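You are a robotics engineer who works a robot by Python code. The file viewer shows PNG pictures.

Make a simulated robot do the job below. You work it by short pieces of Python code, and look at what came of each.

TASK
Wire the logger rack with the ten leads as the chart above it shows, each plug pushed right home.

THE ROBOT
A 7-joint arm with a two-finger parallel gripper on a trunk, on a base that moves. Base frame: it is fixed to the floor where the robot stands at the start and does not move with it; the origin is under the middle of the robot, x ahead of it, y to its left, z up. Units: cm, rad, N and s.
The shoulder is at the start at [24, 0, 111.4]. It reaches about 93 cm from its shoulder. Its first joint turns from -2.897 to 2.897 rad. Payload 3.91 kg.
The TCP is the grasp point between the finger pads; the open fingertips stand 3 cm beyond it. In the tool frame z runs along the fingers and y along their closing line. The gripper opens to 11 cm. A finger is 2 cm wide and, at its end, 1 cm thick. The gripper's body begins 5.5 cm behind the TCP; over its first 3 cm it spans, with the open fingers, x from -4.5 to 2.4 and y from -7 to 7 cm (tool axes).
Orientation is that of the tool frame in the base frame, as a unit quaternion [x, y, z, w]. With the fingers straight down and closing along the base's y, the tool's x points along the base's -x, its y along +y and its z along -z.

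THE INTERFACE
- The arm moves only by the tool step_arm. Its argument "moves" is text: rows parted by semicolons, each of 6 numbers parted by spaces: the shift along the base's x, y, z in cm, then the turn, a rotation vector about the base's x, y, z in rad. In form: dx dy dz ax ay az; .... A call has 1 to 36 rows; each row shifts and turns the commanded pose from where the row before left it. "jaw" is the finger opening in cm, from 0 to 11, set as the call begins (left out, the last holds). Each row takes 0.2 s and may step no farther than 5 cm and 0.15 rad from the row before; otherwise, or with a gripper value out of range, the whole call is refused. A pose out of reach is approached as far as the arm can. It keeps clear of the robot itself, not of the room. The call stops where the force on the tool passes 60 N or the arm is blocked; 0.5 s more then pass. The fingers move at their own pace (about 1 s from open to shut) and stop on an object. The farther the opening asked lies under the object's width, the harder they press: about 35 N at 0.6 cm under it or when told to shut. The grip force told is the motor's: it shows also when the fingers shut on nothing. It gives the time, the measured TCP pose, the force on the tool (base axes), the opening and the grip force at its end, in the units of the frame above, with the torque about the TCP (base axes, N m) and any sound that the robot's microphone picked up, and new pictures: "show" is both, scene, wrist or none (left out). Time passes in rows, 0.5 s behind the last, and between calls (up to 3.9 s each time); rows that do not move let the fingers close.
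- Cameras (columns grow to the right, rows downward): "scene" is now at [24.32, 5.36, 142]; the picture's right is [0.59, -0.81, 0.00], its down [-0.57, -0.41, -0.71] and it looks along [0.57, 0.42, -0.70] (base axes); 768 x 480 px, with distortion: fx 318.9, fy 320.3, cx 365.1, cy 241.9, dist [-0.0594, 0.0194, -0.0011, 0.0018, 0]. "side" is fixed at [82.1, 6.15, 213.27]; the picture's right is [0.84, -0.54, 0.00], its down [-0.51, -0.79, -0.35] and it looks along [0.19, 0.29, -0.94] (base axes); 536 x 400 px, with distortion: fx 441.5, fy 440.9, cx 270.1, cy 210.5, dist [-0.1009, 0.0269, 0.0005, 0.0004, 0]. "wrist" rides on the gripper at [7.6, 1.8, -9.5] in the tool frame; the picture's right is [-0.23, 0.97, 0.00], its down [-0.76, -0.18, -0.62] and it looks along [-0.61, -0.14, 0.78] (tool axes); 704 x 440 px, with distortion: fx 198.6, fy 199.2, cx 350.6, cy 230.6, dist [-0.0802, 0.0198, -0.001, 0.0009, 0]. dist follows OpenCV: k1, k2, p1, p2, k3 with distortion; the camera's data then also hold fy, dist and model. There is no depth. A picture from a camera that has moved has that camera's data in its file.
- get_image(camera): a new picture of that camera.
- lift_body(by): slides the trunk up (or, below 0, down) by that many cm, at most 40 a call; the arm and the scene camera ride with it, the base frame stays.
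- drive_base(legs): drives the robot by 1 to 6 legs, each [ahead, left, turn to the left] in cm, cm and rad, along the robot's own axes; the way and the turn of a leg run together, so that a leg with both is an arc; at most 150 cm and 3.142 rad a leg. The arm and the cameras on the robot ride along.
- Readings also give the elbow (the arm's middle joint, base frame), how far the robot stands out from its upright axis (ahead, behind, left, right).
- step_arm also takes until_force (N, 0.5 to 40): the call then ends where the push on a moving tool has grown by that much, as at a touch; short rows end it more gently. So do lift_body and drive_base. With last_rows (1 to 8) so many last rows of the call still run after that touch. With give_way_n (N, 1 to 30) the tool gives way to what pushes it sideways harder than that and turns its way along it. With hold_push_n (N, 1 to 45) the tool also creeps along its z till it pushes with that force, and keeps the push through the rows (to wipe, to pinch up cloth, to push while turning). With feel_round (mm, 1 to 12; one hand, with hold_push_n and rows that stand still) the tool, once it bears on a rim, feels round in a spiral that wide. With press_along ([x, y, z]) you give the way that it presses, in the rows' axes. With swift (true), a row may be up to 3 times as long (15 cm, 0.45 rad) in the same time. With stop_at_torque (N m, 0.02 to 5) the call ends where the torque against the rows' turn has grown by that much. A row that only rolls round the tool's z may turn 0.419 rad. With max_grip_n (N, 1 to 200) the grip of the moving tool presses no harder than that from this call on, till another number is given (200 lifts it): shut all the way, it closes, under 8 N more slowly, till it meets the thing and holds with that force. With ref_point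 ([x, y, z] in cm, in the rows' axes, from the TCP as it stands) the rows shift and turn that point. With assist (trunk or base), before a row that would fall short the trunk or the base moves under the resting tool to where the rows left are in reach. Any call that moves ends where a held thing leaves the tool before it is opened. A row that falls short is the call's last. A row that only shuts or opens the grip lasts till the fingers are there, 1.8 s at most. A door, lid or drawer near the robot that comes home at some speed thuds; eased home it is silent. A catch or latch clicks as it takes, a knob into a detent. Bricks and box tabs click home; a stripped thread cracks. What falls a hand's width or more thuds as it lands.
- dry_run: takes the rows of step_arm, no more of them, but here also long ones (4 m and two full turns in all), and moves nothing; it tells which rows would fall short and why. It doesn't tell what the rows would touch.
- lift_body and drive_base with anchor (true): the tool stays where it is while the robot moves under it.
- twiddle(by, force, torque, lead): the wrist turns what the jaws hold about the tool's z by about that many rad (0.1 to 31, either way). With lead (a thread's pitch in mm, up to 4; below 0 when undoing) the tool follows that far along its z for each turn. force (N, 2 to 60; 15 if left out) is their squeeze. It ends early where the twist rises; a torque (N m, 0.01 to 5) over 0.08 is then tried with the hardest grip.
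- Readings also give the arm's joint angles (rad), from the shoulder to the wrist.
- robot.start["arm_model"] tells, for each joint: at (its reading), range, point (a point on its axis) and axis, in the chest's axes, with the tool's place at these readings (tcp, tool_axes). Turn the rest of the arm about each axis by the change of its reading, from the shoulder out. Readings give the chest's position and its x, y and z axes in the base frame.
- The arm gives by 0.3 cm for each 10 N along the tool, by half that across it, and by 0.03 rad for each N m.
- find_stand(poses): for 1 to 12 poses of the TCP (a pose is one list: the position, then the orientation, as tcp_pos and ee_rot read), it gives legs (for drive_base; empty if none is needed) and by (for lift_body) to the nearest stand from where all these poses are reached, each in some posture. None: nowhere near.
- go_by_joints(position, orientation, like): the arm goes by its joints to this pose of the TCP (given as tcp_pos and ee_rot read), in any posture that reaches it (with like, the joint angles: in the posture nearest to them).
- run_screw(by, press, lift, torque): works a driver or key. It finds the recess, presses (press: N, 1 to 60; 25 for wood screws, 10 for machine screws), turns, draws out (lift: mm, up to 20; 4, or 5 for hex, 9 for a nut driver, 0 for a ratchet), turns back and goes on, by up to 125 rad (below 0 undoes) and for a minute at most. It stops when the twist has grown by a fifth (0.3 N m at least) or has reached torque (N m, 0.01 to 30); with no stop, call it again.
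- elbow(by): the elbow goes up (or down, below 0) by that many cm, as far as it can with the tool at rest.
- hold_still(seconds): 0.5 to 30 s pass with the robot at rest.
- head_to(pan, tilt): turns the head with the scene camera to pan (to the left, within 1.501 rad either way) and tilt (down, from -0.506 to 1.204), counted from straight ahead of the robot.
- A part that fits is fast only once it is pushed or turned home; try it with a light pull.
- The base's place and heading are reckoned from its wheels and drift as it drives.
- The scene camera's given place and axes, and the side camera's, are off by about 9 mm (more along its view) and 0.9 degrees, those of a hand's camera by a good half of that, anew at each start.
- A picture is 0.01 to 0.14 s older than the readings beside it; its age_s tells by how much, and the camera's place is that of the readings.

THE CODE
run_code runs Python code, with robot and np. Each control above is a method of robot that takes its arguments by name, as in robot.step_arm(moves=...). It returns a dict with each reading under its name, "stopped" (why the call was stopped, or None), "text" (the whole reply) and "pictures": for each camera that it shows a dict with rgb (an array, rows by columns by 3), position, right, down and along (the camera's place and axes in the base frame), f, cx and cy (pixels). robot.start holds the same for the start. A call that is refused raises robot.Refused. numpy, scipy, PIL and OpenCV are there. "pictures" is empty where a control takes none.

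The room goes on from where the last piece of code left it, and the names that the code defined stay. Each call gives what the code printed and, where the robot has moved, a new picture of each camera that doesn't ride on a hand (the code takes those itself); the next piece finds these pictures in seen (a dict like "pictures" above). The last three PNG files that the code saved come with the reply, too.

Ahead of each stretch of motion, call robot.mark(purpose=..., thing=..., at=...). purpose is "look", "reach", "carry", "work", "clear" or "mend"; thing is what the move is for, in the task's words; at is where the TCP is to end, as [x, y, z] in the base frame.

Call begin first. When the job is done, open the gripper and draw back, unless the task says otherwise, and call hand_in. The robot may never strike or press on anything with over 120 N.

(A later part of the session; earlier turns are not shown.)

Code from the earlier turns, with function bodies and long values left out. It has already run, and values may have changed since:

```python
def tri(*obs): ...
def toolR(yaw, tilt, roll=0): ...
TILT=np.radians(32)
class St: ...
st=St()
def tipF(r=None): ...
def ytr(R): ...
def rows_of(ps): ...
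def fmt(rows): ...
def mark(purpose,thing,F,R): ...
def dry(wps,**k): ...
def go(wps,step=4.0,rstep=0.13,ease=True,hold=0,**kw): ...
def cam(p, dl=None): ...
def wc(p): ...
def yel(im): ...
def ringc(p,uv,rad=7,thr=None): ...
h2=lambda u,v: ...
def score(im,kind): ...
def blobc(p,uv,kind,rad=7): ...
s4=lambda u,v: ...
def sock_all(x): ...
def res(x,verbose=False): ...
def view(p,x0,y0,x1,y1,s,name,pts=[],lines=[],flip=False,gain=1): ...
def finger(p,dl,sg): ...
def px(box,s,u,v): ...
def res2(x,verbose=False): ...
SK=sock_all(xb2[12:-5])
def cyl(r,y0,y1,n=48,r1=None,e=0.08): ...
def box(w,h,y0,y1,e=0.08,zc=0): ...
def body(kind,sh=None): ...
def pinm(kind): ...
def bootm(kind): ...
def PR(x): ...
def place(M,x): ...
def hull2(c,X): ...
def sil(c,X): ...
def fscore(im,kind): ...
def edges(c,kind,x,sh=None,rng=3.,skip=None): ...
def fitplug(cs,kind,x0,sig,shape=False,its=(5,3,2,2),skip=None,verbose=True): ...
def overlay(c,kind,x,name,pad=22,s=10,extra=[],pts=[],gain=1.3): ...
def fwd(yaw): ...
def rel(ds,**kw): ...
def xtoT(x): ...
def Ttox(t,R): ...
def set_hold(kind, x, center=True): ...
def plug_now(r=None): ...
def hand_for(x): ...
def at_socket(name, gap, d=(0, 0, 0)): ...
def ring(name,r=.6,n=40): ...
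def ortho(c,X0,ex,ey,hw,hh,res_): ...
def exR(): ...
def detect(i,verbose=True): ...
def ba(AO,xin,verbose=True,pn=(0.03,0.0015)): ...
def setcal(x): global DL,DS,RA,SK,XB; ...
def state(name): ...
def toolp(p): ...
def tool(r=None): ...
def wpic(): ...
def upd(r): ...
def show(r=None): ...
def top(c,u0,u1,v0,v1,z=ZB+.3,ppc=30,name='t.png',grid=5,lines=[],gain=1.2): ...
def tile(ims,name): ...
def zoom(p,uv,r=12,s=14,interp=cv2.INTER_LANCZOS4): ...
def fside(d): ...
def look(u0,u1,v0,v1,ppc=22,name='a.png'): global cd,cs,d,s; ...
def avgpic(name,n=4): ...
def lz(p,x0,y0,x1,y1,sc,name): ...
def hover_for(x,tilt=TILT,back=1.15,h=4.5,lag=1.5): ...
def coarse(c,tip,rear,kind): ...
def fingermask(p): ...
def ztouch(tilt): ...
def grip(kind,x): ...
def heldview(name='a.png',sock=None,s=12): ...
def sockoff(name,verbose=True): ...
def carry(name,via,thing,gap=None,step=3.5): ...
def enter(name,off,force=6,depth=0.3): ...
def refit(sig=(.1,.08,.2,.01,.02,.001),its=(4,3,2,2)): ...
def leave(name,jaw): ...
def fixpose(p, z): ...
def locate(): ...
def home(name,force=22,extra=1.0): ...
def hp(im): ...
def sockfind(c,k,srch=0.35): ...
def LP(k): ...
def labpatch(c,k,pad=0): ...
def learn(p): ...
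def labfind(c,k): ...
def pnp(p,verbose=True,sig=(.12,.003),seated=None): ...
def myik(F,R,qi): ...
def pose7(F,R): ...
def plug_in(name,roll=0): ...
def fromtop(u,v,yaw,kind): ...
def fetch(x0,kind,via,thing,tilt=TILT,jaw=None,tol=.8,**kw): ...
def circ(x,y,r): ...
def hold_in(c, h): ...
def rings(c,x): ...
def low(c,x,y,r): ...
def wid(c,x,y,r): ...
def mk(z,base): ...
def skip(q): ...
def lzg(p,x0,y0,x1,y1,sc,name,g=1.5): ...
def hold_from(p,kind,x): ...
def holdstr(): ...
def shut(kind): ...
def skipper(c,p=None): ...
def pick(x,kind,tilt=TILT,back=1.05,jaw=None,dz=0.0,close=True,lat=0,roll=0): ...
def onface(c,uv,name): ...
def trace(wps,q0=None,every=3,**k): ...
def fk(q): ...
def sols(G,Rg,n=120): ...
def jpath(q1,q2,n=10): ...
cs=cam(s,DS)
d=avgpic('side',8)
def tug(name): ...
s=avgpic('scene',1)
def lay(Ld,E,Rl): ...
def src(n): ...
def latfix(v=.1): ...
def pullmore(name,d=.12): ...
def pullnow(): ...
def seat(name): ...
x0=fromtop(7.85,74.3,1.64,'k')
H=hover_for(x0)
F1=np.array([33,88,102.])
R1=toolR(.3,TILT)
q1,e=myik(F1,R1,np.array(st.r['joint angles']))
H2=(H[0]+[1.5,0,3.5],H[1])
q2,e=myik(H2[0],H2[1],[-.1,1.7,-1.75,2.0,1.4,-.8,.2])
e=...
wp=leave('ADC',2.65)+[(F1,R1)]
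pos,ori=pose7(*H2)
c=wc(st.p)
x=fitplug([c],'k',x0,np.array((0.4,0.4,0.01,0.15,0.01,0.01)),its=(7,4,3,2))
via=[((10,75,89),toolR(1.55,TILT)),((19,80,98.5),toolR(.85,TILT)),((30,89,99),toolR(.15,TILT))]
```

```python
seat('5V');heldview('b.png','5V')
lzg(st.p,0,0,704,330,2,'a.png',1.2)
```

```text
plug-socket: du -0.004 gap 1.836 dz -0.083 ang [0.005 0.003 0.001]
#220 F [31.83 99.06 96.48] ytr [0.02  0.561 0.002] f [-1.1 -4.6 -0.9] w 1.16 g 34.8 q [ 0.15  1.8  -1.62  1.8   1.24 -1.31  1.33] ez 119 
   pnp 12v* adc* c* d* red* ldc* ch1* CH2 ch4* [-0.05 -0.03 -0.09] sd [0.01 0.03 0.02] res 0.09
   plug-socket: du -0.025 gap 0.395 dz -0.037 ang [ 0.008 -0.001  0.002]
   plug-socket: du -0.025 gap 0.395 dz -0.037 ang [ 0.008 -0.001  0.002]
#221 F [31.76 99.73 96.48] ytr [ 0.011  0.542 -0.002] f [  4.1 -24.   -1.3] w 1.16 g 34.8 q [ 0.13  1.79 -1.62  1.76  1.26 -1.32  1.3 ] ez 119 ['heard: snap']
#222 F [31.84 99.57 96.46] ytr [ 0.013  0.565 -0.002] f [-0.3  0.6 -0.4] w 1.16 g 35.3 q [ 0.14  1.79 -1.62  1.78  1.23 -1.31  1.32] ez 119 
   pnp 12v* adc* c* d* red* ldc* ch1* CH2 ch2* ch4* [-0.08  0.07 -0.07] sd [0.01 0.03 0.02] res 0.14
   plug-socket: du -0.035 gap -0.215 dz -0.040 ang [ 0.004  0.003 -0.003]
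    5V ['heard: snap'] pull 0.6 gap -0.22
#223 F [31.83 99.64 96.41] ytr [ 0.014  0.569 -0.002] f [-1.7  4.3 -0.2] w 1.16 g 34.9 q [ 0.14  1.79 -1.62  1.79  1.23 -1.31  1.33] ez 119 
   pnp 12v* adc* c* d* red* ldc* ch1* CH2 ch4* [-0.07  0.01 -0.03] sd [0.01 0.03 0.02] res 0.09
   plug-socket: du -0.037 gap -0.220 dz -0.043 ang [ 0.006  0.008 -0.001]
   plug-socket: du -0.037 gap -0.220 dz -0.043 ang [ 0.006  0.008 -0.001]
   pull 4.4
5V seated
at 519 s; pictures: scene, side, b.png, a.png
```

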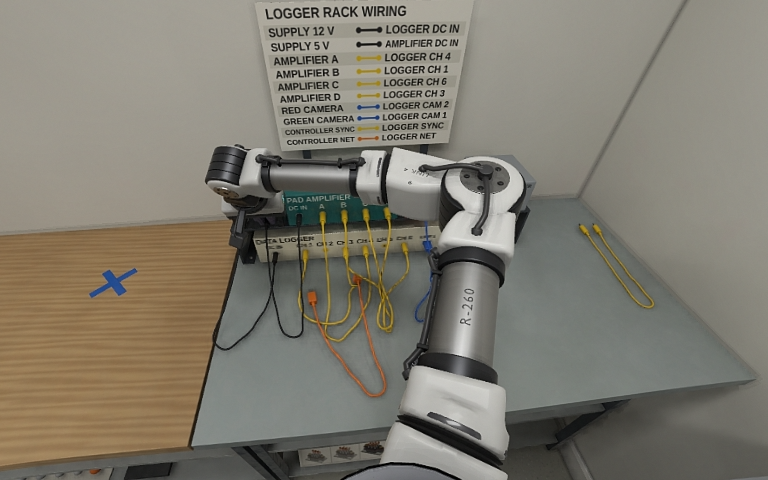

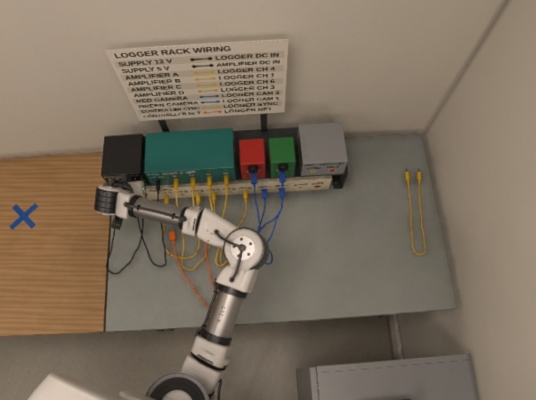

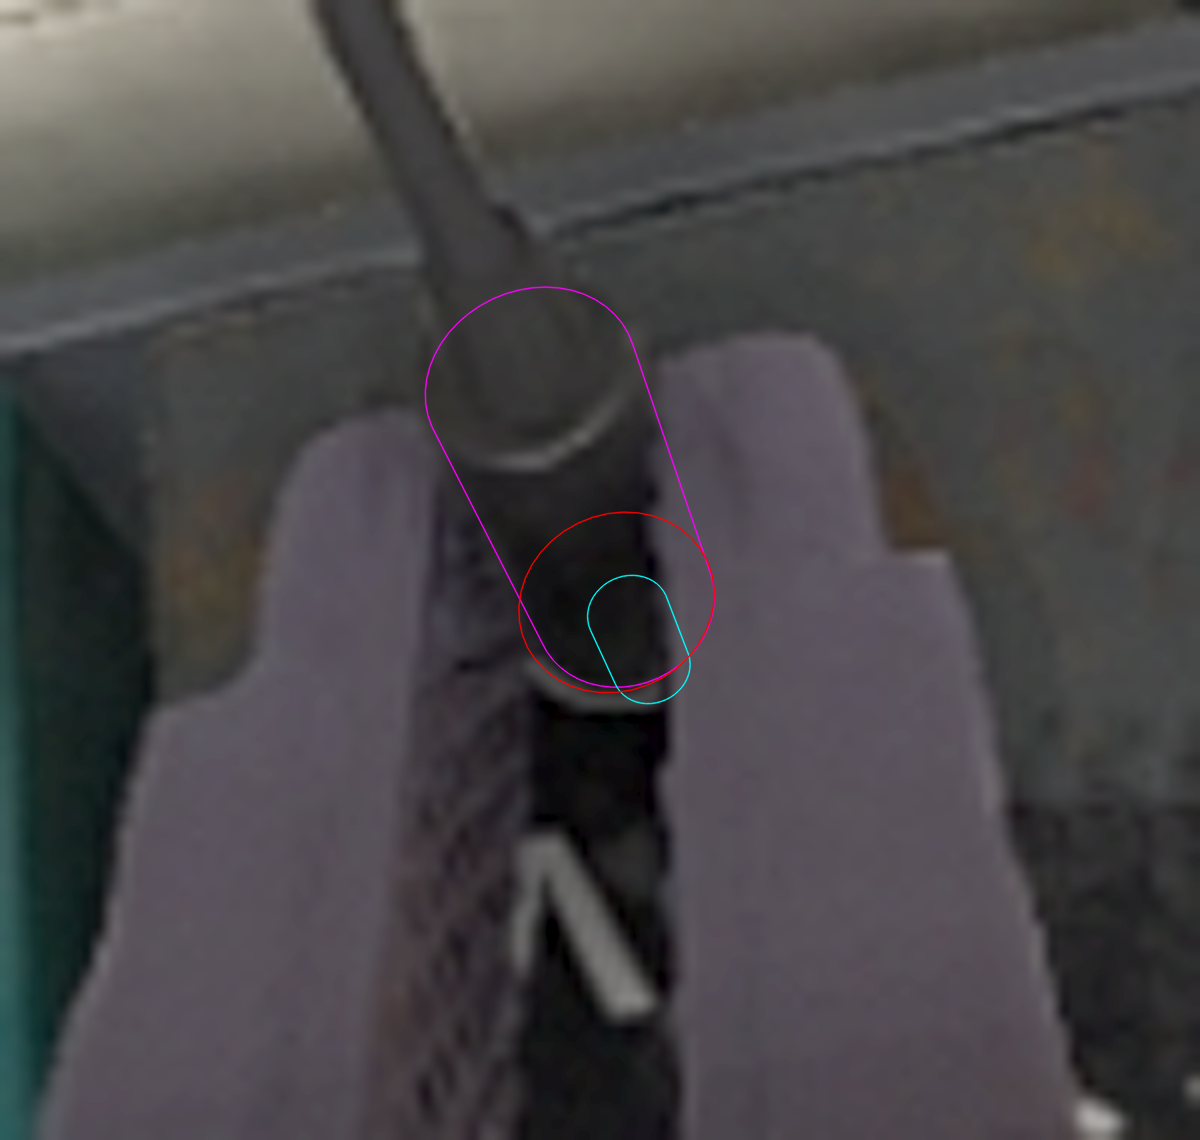

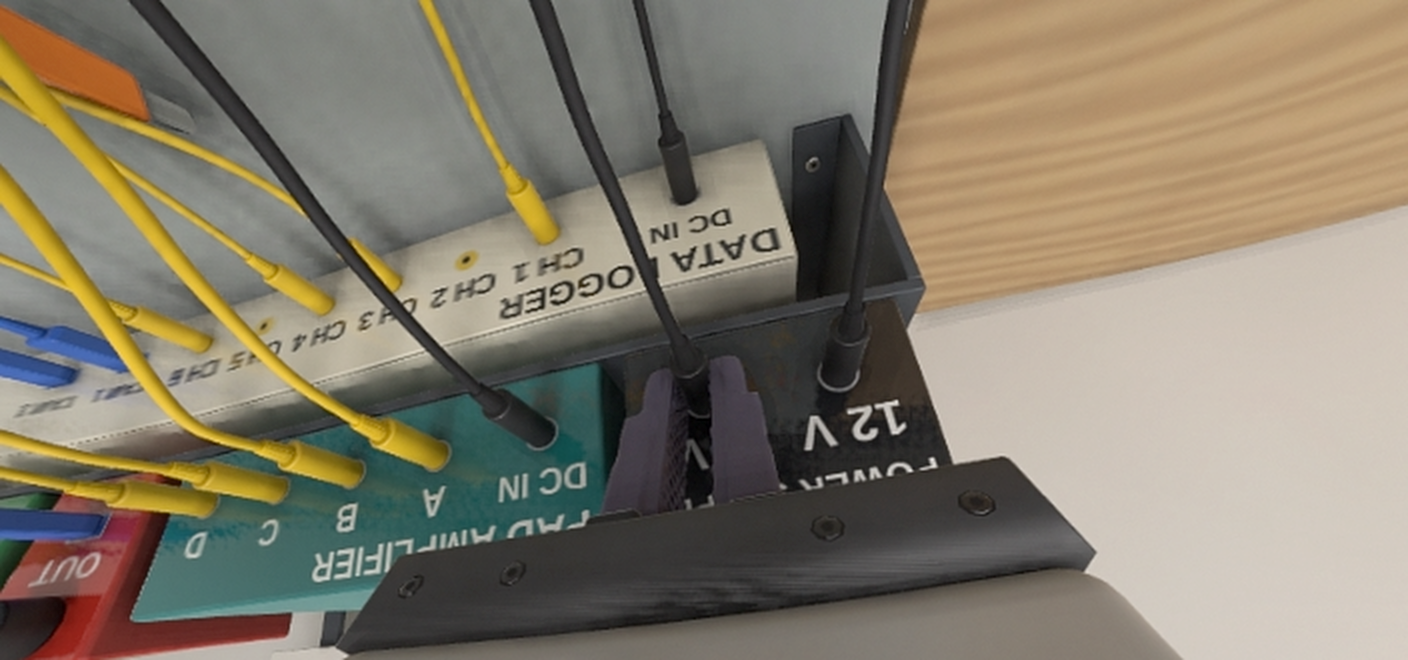

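```python
look(32,64,60,102,26,'a.png')
lzg(s,280,225,410,405,7,'b.png',1.1)
p=avgpic('wrist',3);lzg(p,0,0,200,150,6,'c.png',1.2)
```

```text
at 519 s; pictures: a.png, b.png, c.png
```

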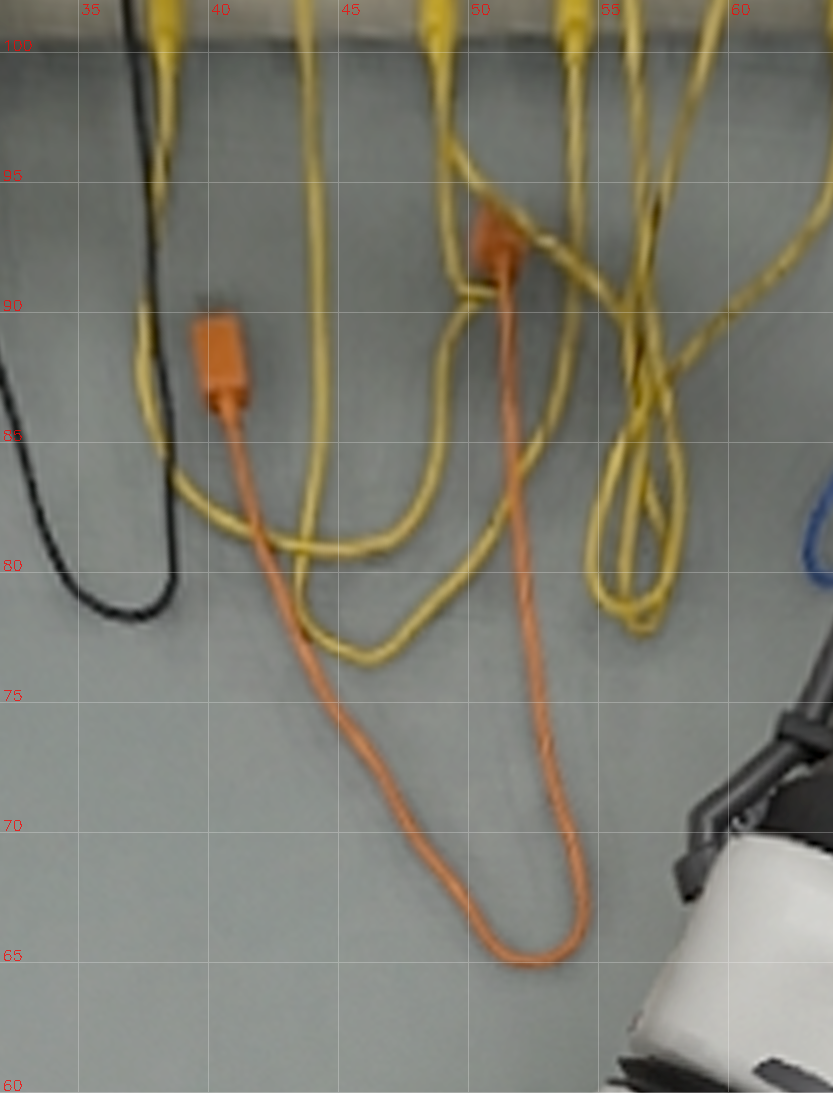

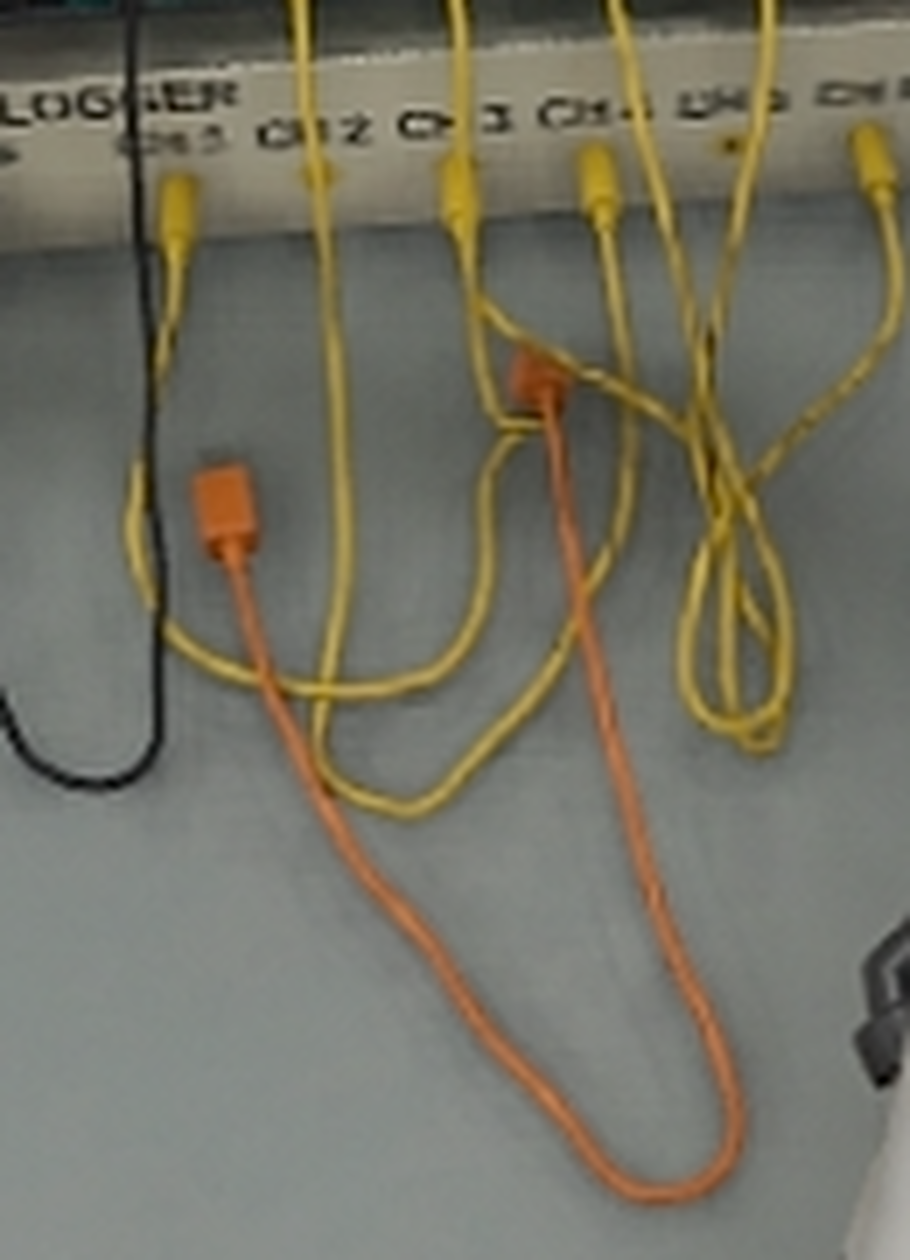

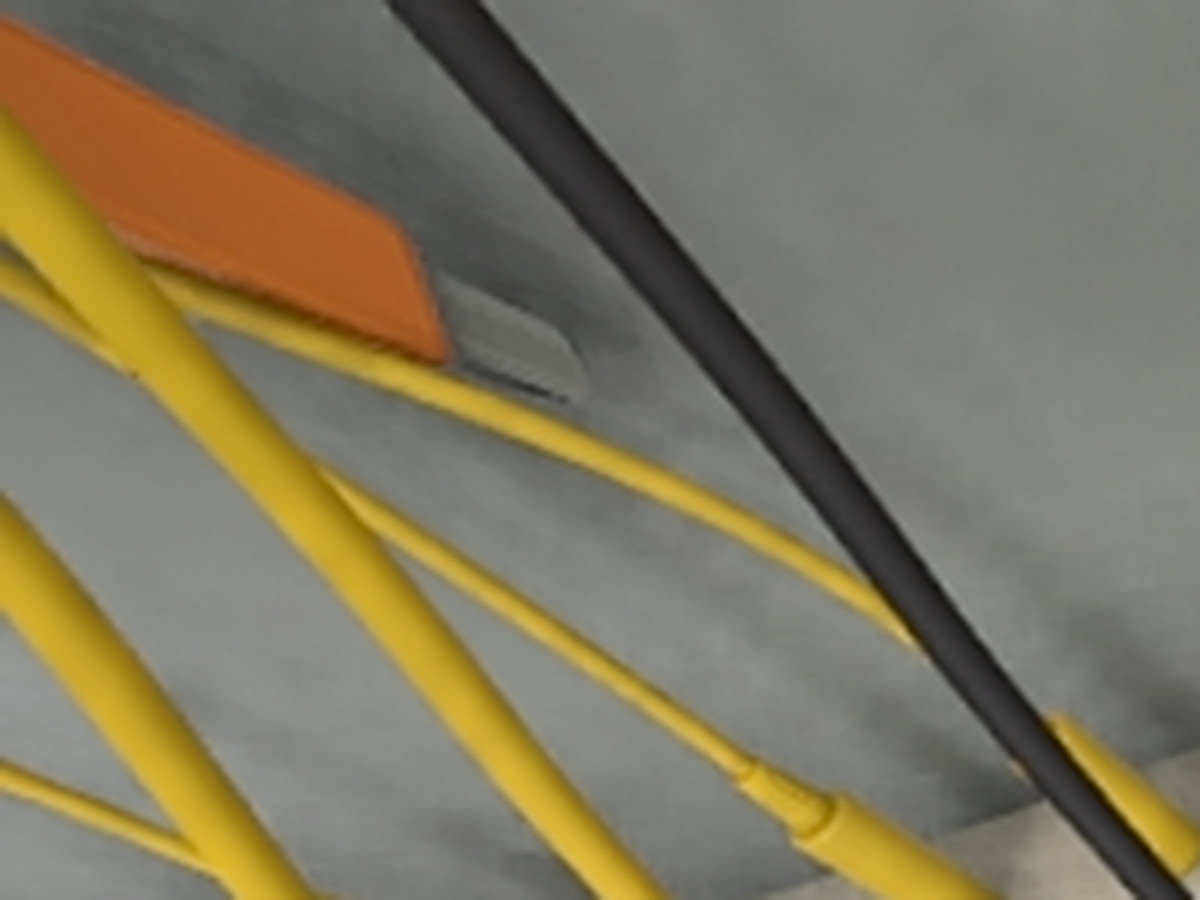

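```python
Rg=toolR(1.57,np.radians(25));G=np.array([52.6,65.0,82.4])
t,R=tool();F=tipF()
wp0=[(F+[0,-1,1.8],R),(F+[0,-6,4.5],R),((44,77,99),toolR(.85,.5)),(G+[1.2,0.3,5],Rg)]
print(dry(wp0+[(G,Rg),((51,72,97),Rg),((48.5,80,112),Rg)]));trace(wp0+[(G,Rg),((51,72,97),Rg),((48.5,80,112),Rg)],every=3)
if dry(wp0+[(G,Rg)])=='every row is in reach':
    wp=leave('5V',2.4)+wp0[2:]
    mark('reach','orange lead, at its bend',G,Rg)
    go(wp,jaw=2.0)
    locate();c=wc(st.p)
    top(c,46,59,60,72,z=82.25,ppc=70,name='a.png',grid=1)
    lzg(st.p,0,0,704,440,2,'b.png',1.2)
```

```text
every row is in reach
0 [31.8 99.6 96.4] 0.02 [ 0.14  1.79 -1.62  1.79  1.22 -1.31  1.33] 0.0
3 [ 32.6  92.6 100.7] 0.07 [ 0.25  1.86 -1.5   2.01  1.31 -1.38  1.37] 0.0
6 [38.2 84.9 99.9] 0.45 [ 0.59  1.77 -1.38  2.3   1.42 -1.25  0.95] 0.0
9 [43.9 77.2 98.8] 0.84 [ 0.91  1.62 -1.3   2.46  1.64 -1.23  0.36] 0.0
12 [49.1 70.9 92.9] 1.23 [ 1.17  1.45 -1.43  2.52  1.74 -1.3  -0.28] 0.0
15 [53.4 65.3 86.1] 1.57 [ 1.37  1.38 -1.64  2.52  1.71 -1.38 -0.82] 0.0
18 [51.8 68.4 89.6] 1.57 [ 1.23  1.41 -1.52  2.46  1.8  -1.4  -0.74] 0.0
21 [ 50.5  73.7 100.2] 1.57 [ 1.02  1.56 -1.25  2.27  2.05 -1.47 -0.66] 0.0
24 [ 48.7  79.2 110.5] 1.57 [ 0.83  1.73 -1.1   1.99  2.2  -1.57 -0.65] 0.0
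#224 F [31.83 99.64 96.41] ytr [ 0.014  0.57  -0.001] f [-0.1 -0.1  0.2] w 2.43 g 0.1 q [ 0.14  1.79 -1.62  1.79  1.22 -1.31  1.33] ez 119 
#225 F [53.78 65.19 87.13] ytr [ 1.568  0.43  -0.003] f [ 0.  -0.4  0. ] w 2.02 g 0.0 q [ 1.37  1.4  -1.61  2.53  1.75 -1.4  -0.82] ez 105 
   pnp ch1* CH2 ch3* [-0.   -0.03  0.06] sd [0.09 0.11 0.09] res 0.12
at 523 s; pictures: scene, side, a.png, b.png
```

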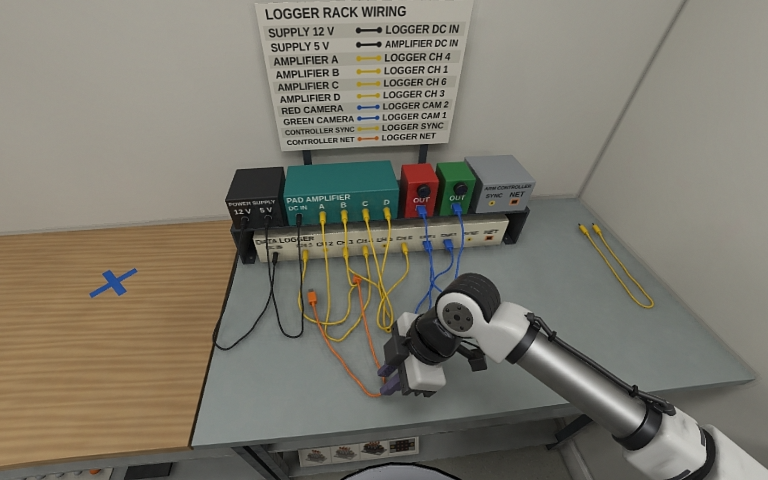

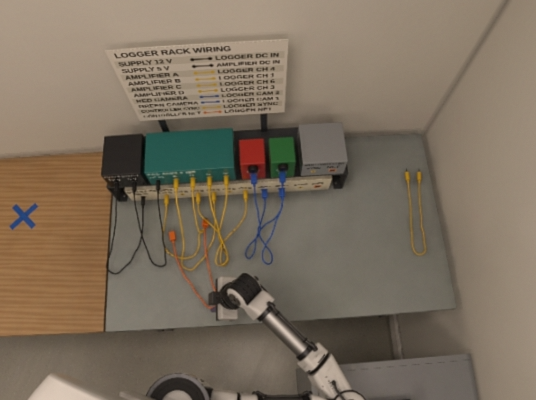

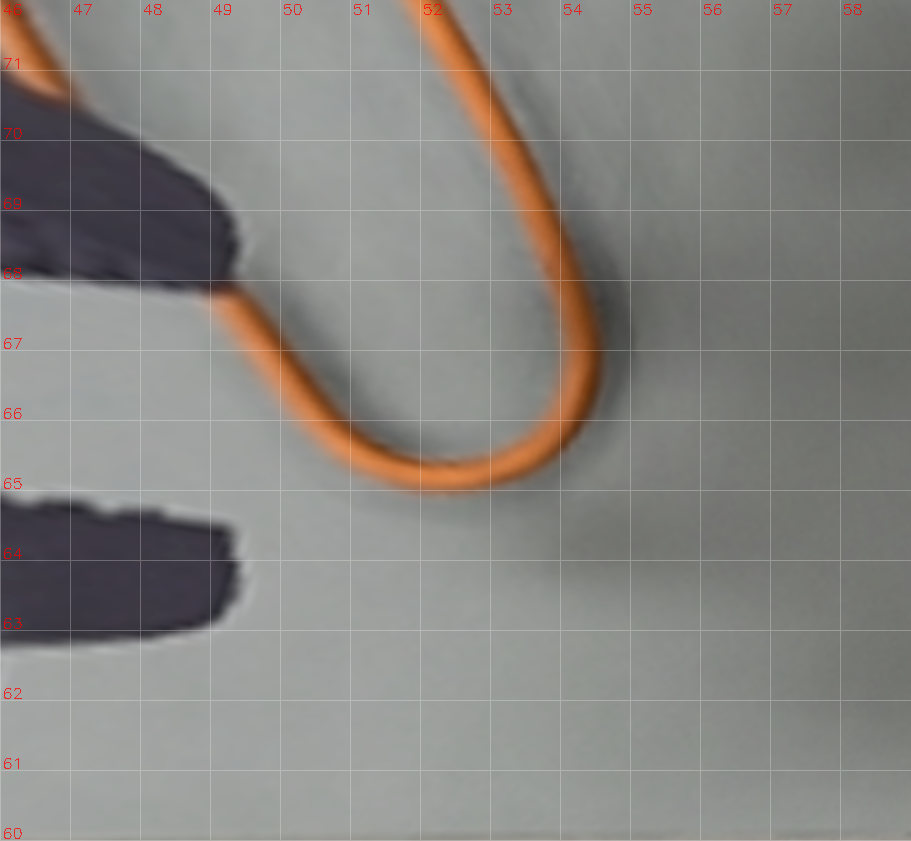

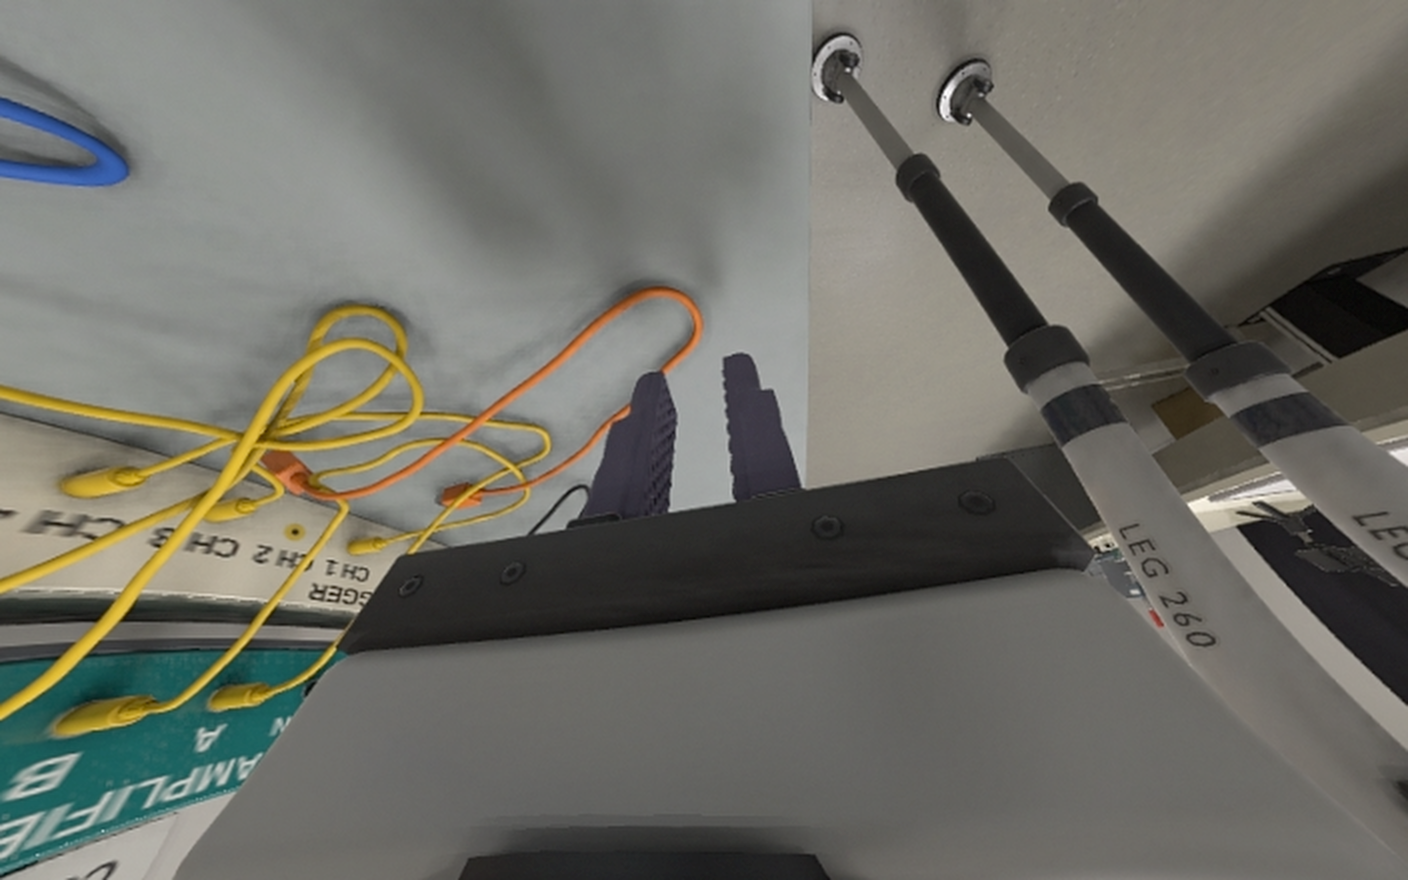

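```python
p=avgpic('wrist',3);lzg(p,100,195,260,285,8,'a.png',1.1)
G=np.array([52.15,65.3,82.4])
go([(G+[0,0,1.2],Rg),(G+[0,0,-.3],Rg)],step=1.5,until_force=4)
rel([[0,0,0]],jaw=0)
if st.r['grasp_force']<25: rel([[0,0,0]])
p=avgpic('wrist',2);lzg(p,250,100,430,260,6,'b.png',1.1)
```

```text
#226 F [52.15 65.39 82.44] ytr [ 1.567  0.437 -0.001] f [-0.   0.4  2. ] w 2.02 g 0.2 q [ 1.36  1.34 -1.78  2.52  1.58 -1.33 -0.81] ez 102 
#227 F [52.08 65.44 82.49] ytr [1.567 0.438 0.005] f [0.3 1.4 3.2] w 0.24 g 34.8 q [ 1.35  1.34 -1.78  2.51  1.58 -1.34 -0.81] ez 102
at 527 s; pictures: scene, side, a.png, b.png
```

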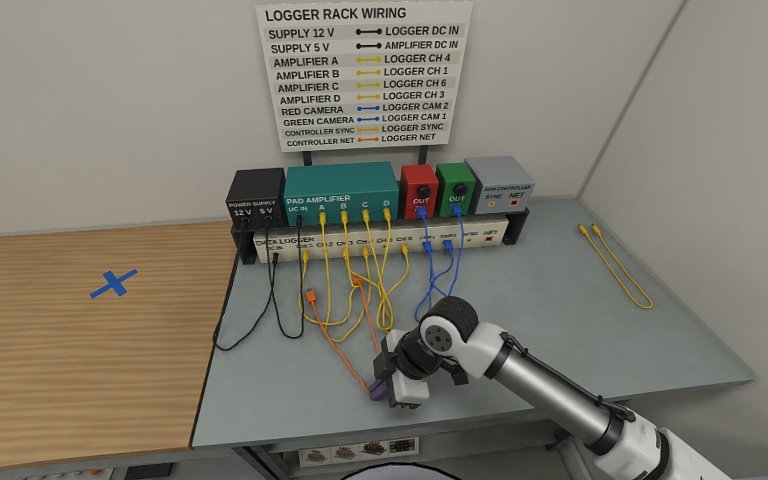

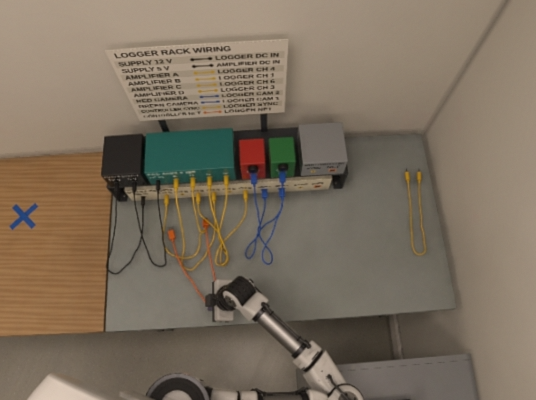

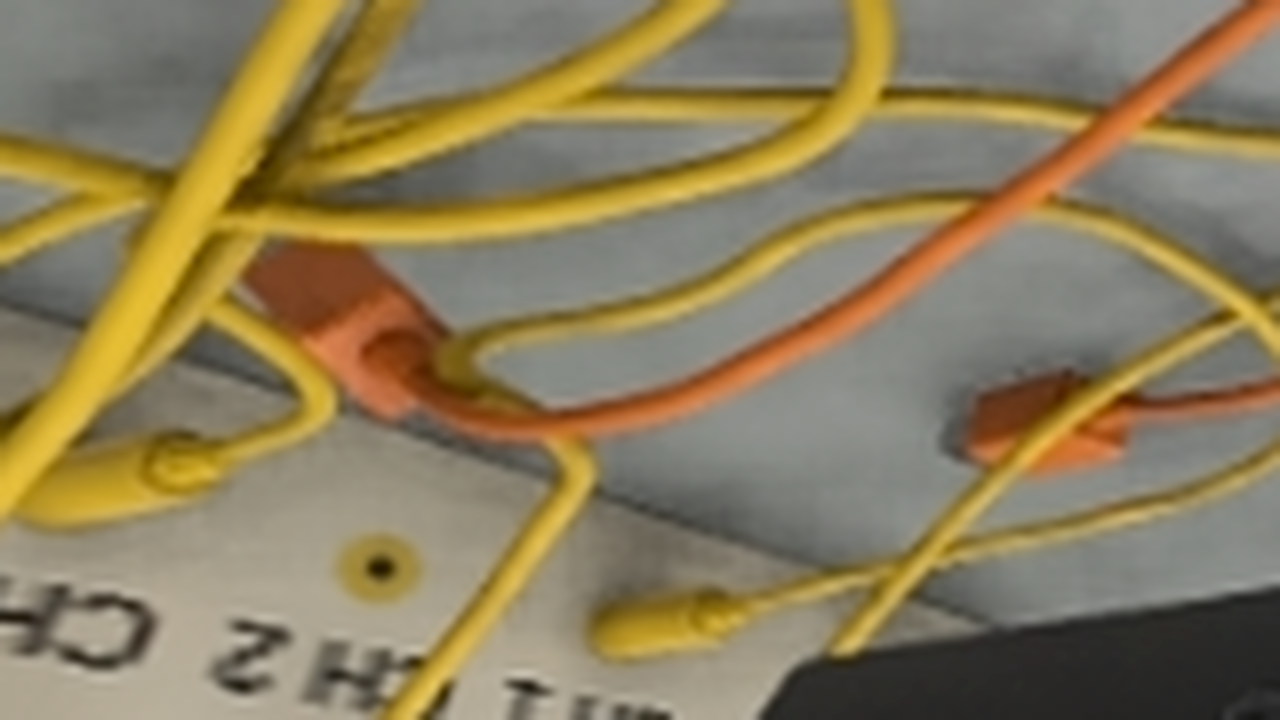

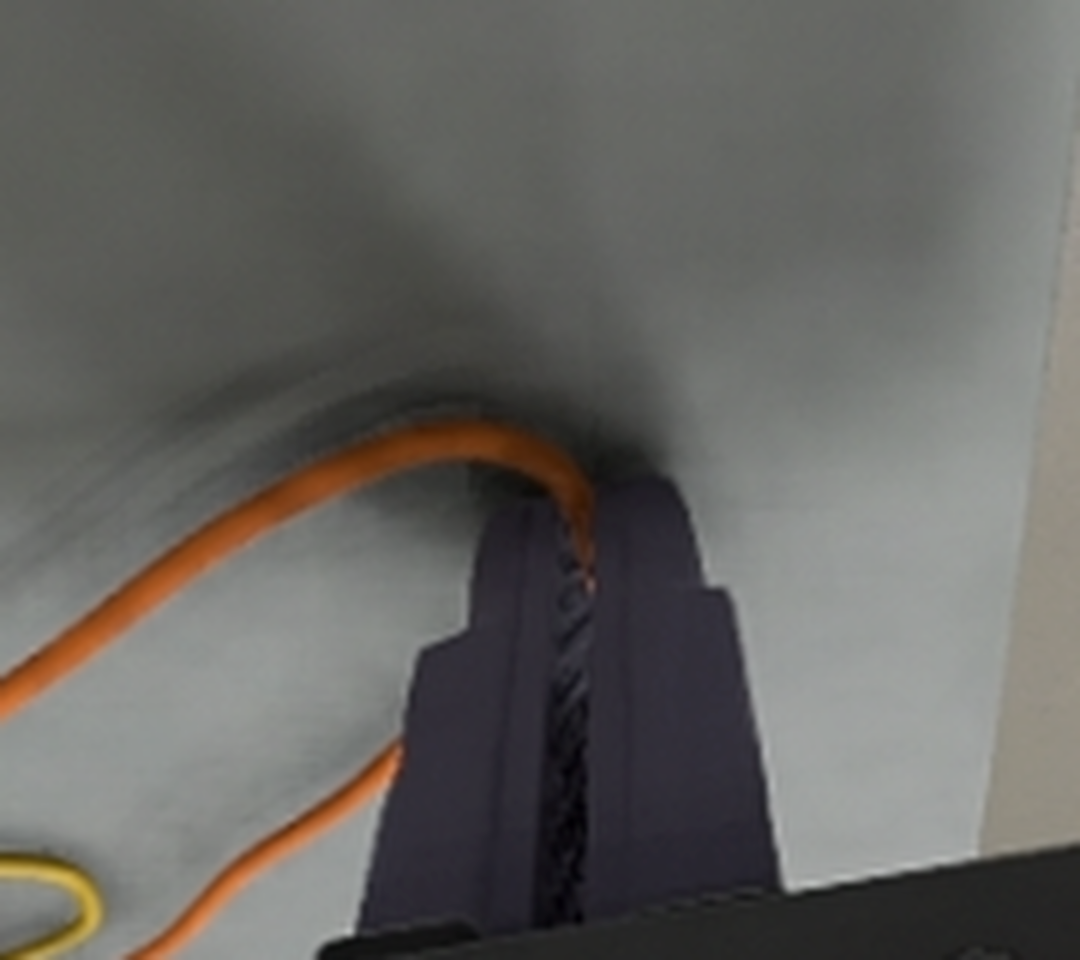

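```python
wp=[((51.7,67,92),Rg),((50.3,73,103),Rg),((49,80,110),Rg),((48.5,80,116.5),Rg)]
print(dry(wp,step=3));mark('carry','orange lead',wp[-1][0],Rg)
go(wp,step=3)
p=avgpic('wrist',1);lzg(p,0,0,704,440,2,'a.png',1.1)
```

```text
every row is in reach
#228 F [ 48.48  80.03 116.23] ytr [ 1.567  0.435 -0.001] f [ 0.8  0.2 -1. ] w 0.2 g 35.3 q [ 0.79  1.83 -1.03  1.87  2.29 -1.64 -0.65] ez 122
at 531 s; pictures: scene, side, a.png
```

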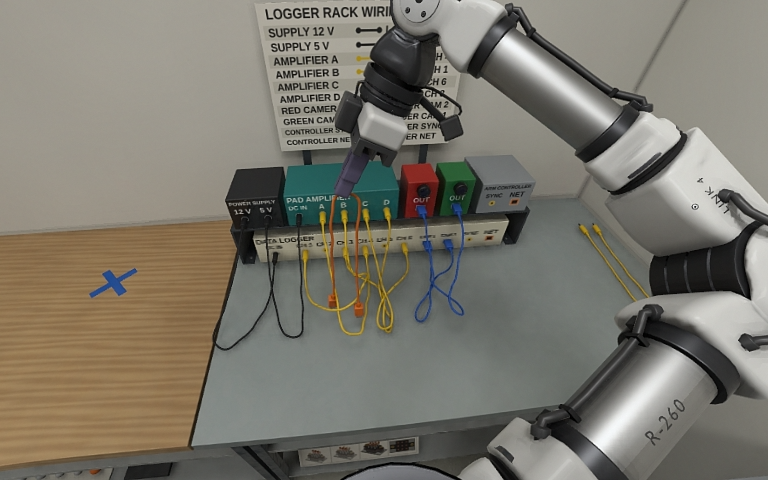

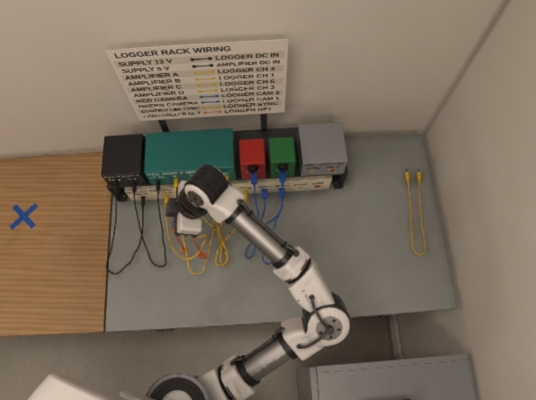

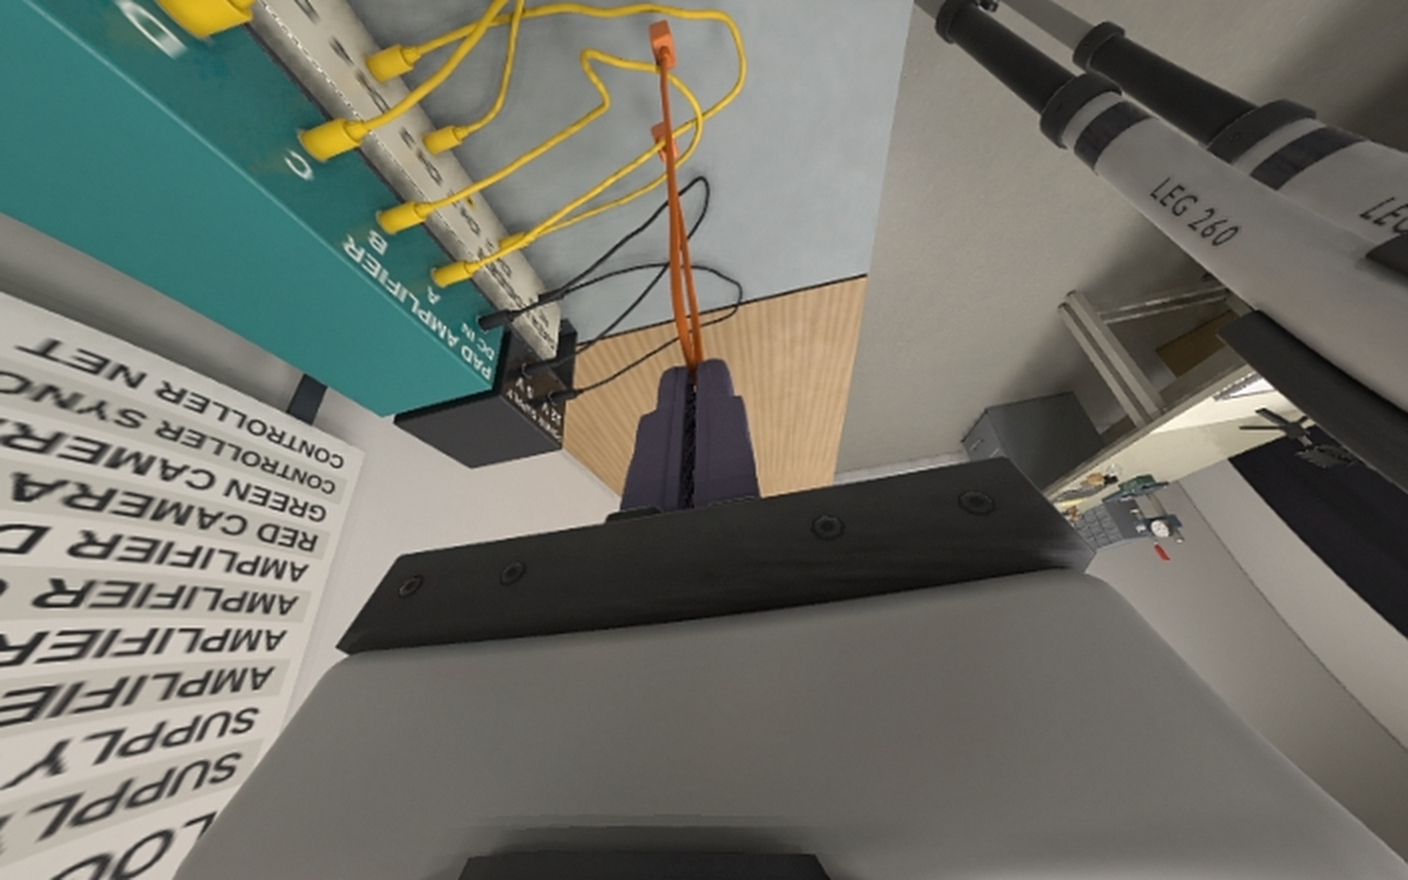

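```python
look(32,64,60,102,26,'a.png')
lzg(s,295,235,405,350,9,'a.png',1.1)
p=avgpic('wrist',3);lzg(p,270,0,390,120,9,'b.png',1.1)
lzg(d,155,195,245,285,10,'c.png',1.1)
print(tri((cs,(332.5,301)),(wc(p),(331,70))),tri((cs,(359,310)),(wc(p),(331,21))))
```

```text
(array([45.556, 81.183, 89.913]), [0.13, 0.13]) (array([50.659, 79.577, 88.467]), [0.15, 0.15])
at 531 s; pictures: a.png, b.png, c.png
```

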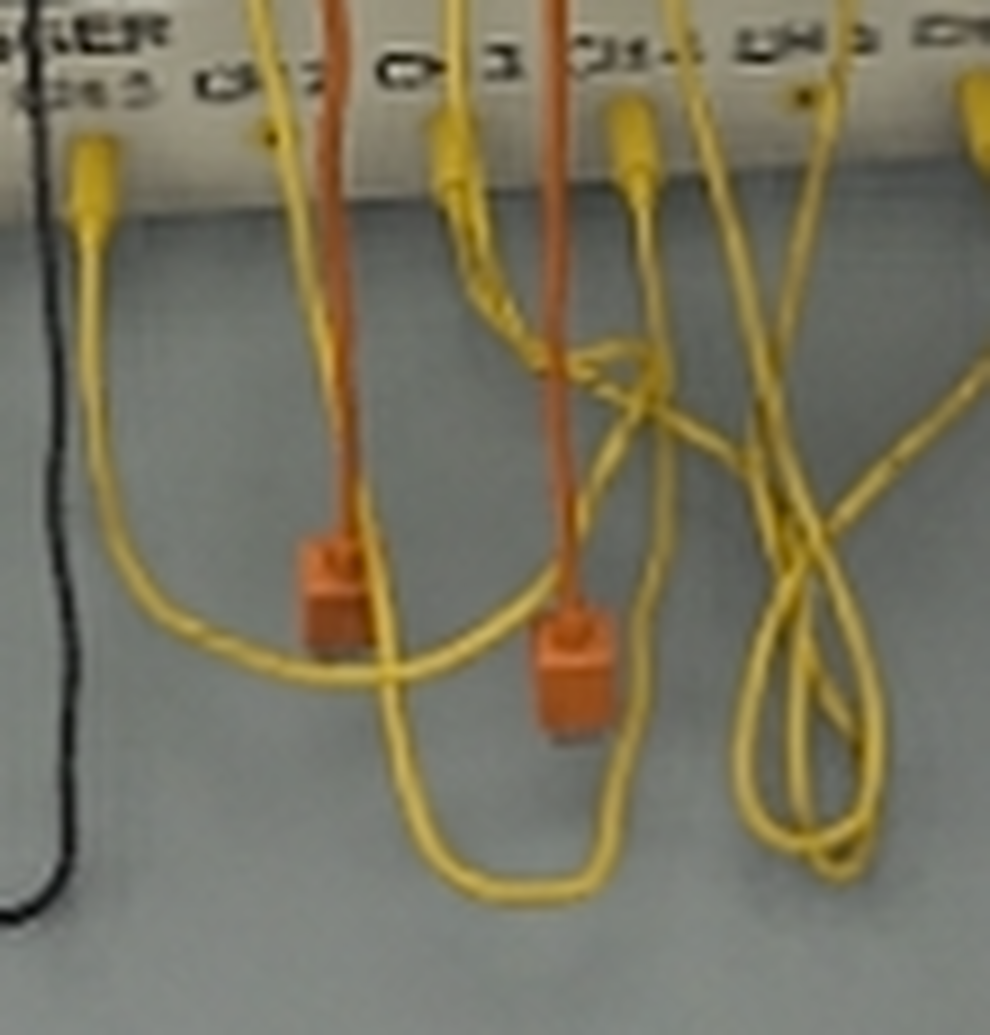

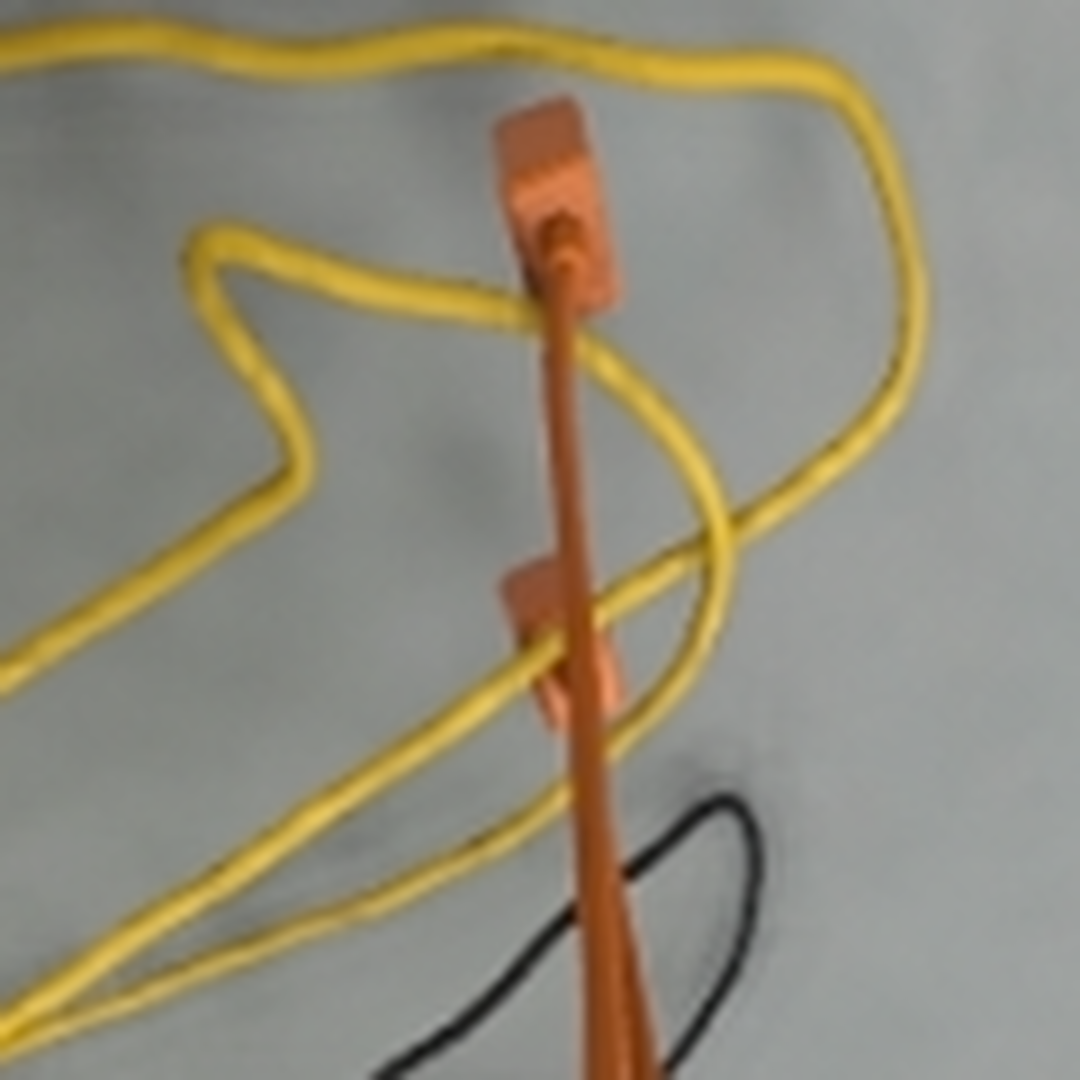

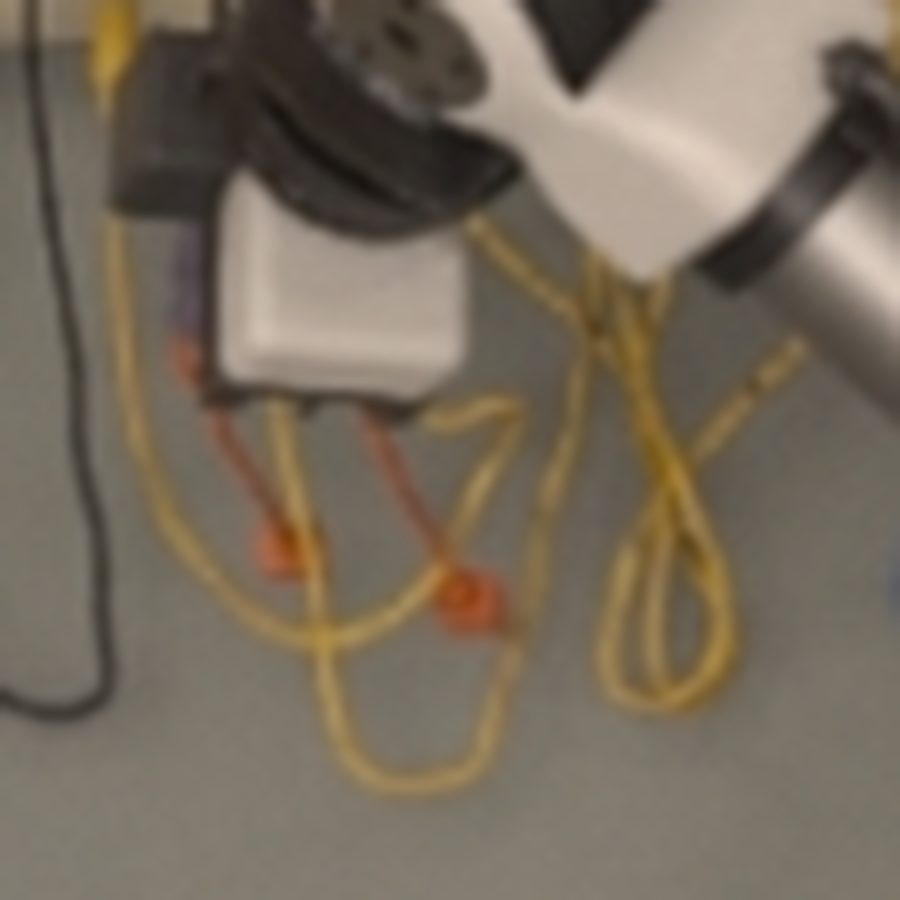

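```python
wp=[((45,79.7,114.3),Rg),((41.5,79,115),Rg)]
mark('mend','orange lead, caught under a yellow cable',wp[-1][0],Rg)
go(wp,step=4,ease=False)
look(30,64,60,102,26,'a.png')
lzg(s,270,235,400,360,8,'a.png',1.1)
p=avgpic('wrist',2);lzg(p,250,0,410,130,7,'b.png',1.1)
```

```text
#229 F [ 41.52  79.01 115.17] ytr [ 1.576  0.435 -0.003] f [-0.5  0.3 -0.3] w 0.2 g 35.3 q [ 0.68  1.86 -1.06  1.94  2.27 -1.53 -0.51] ez 123
at 537 s; pictures: scene, side, a.png, b.png
```

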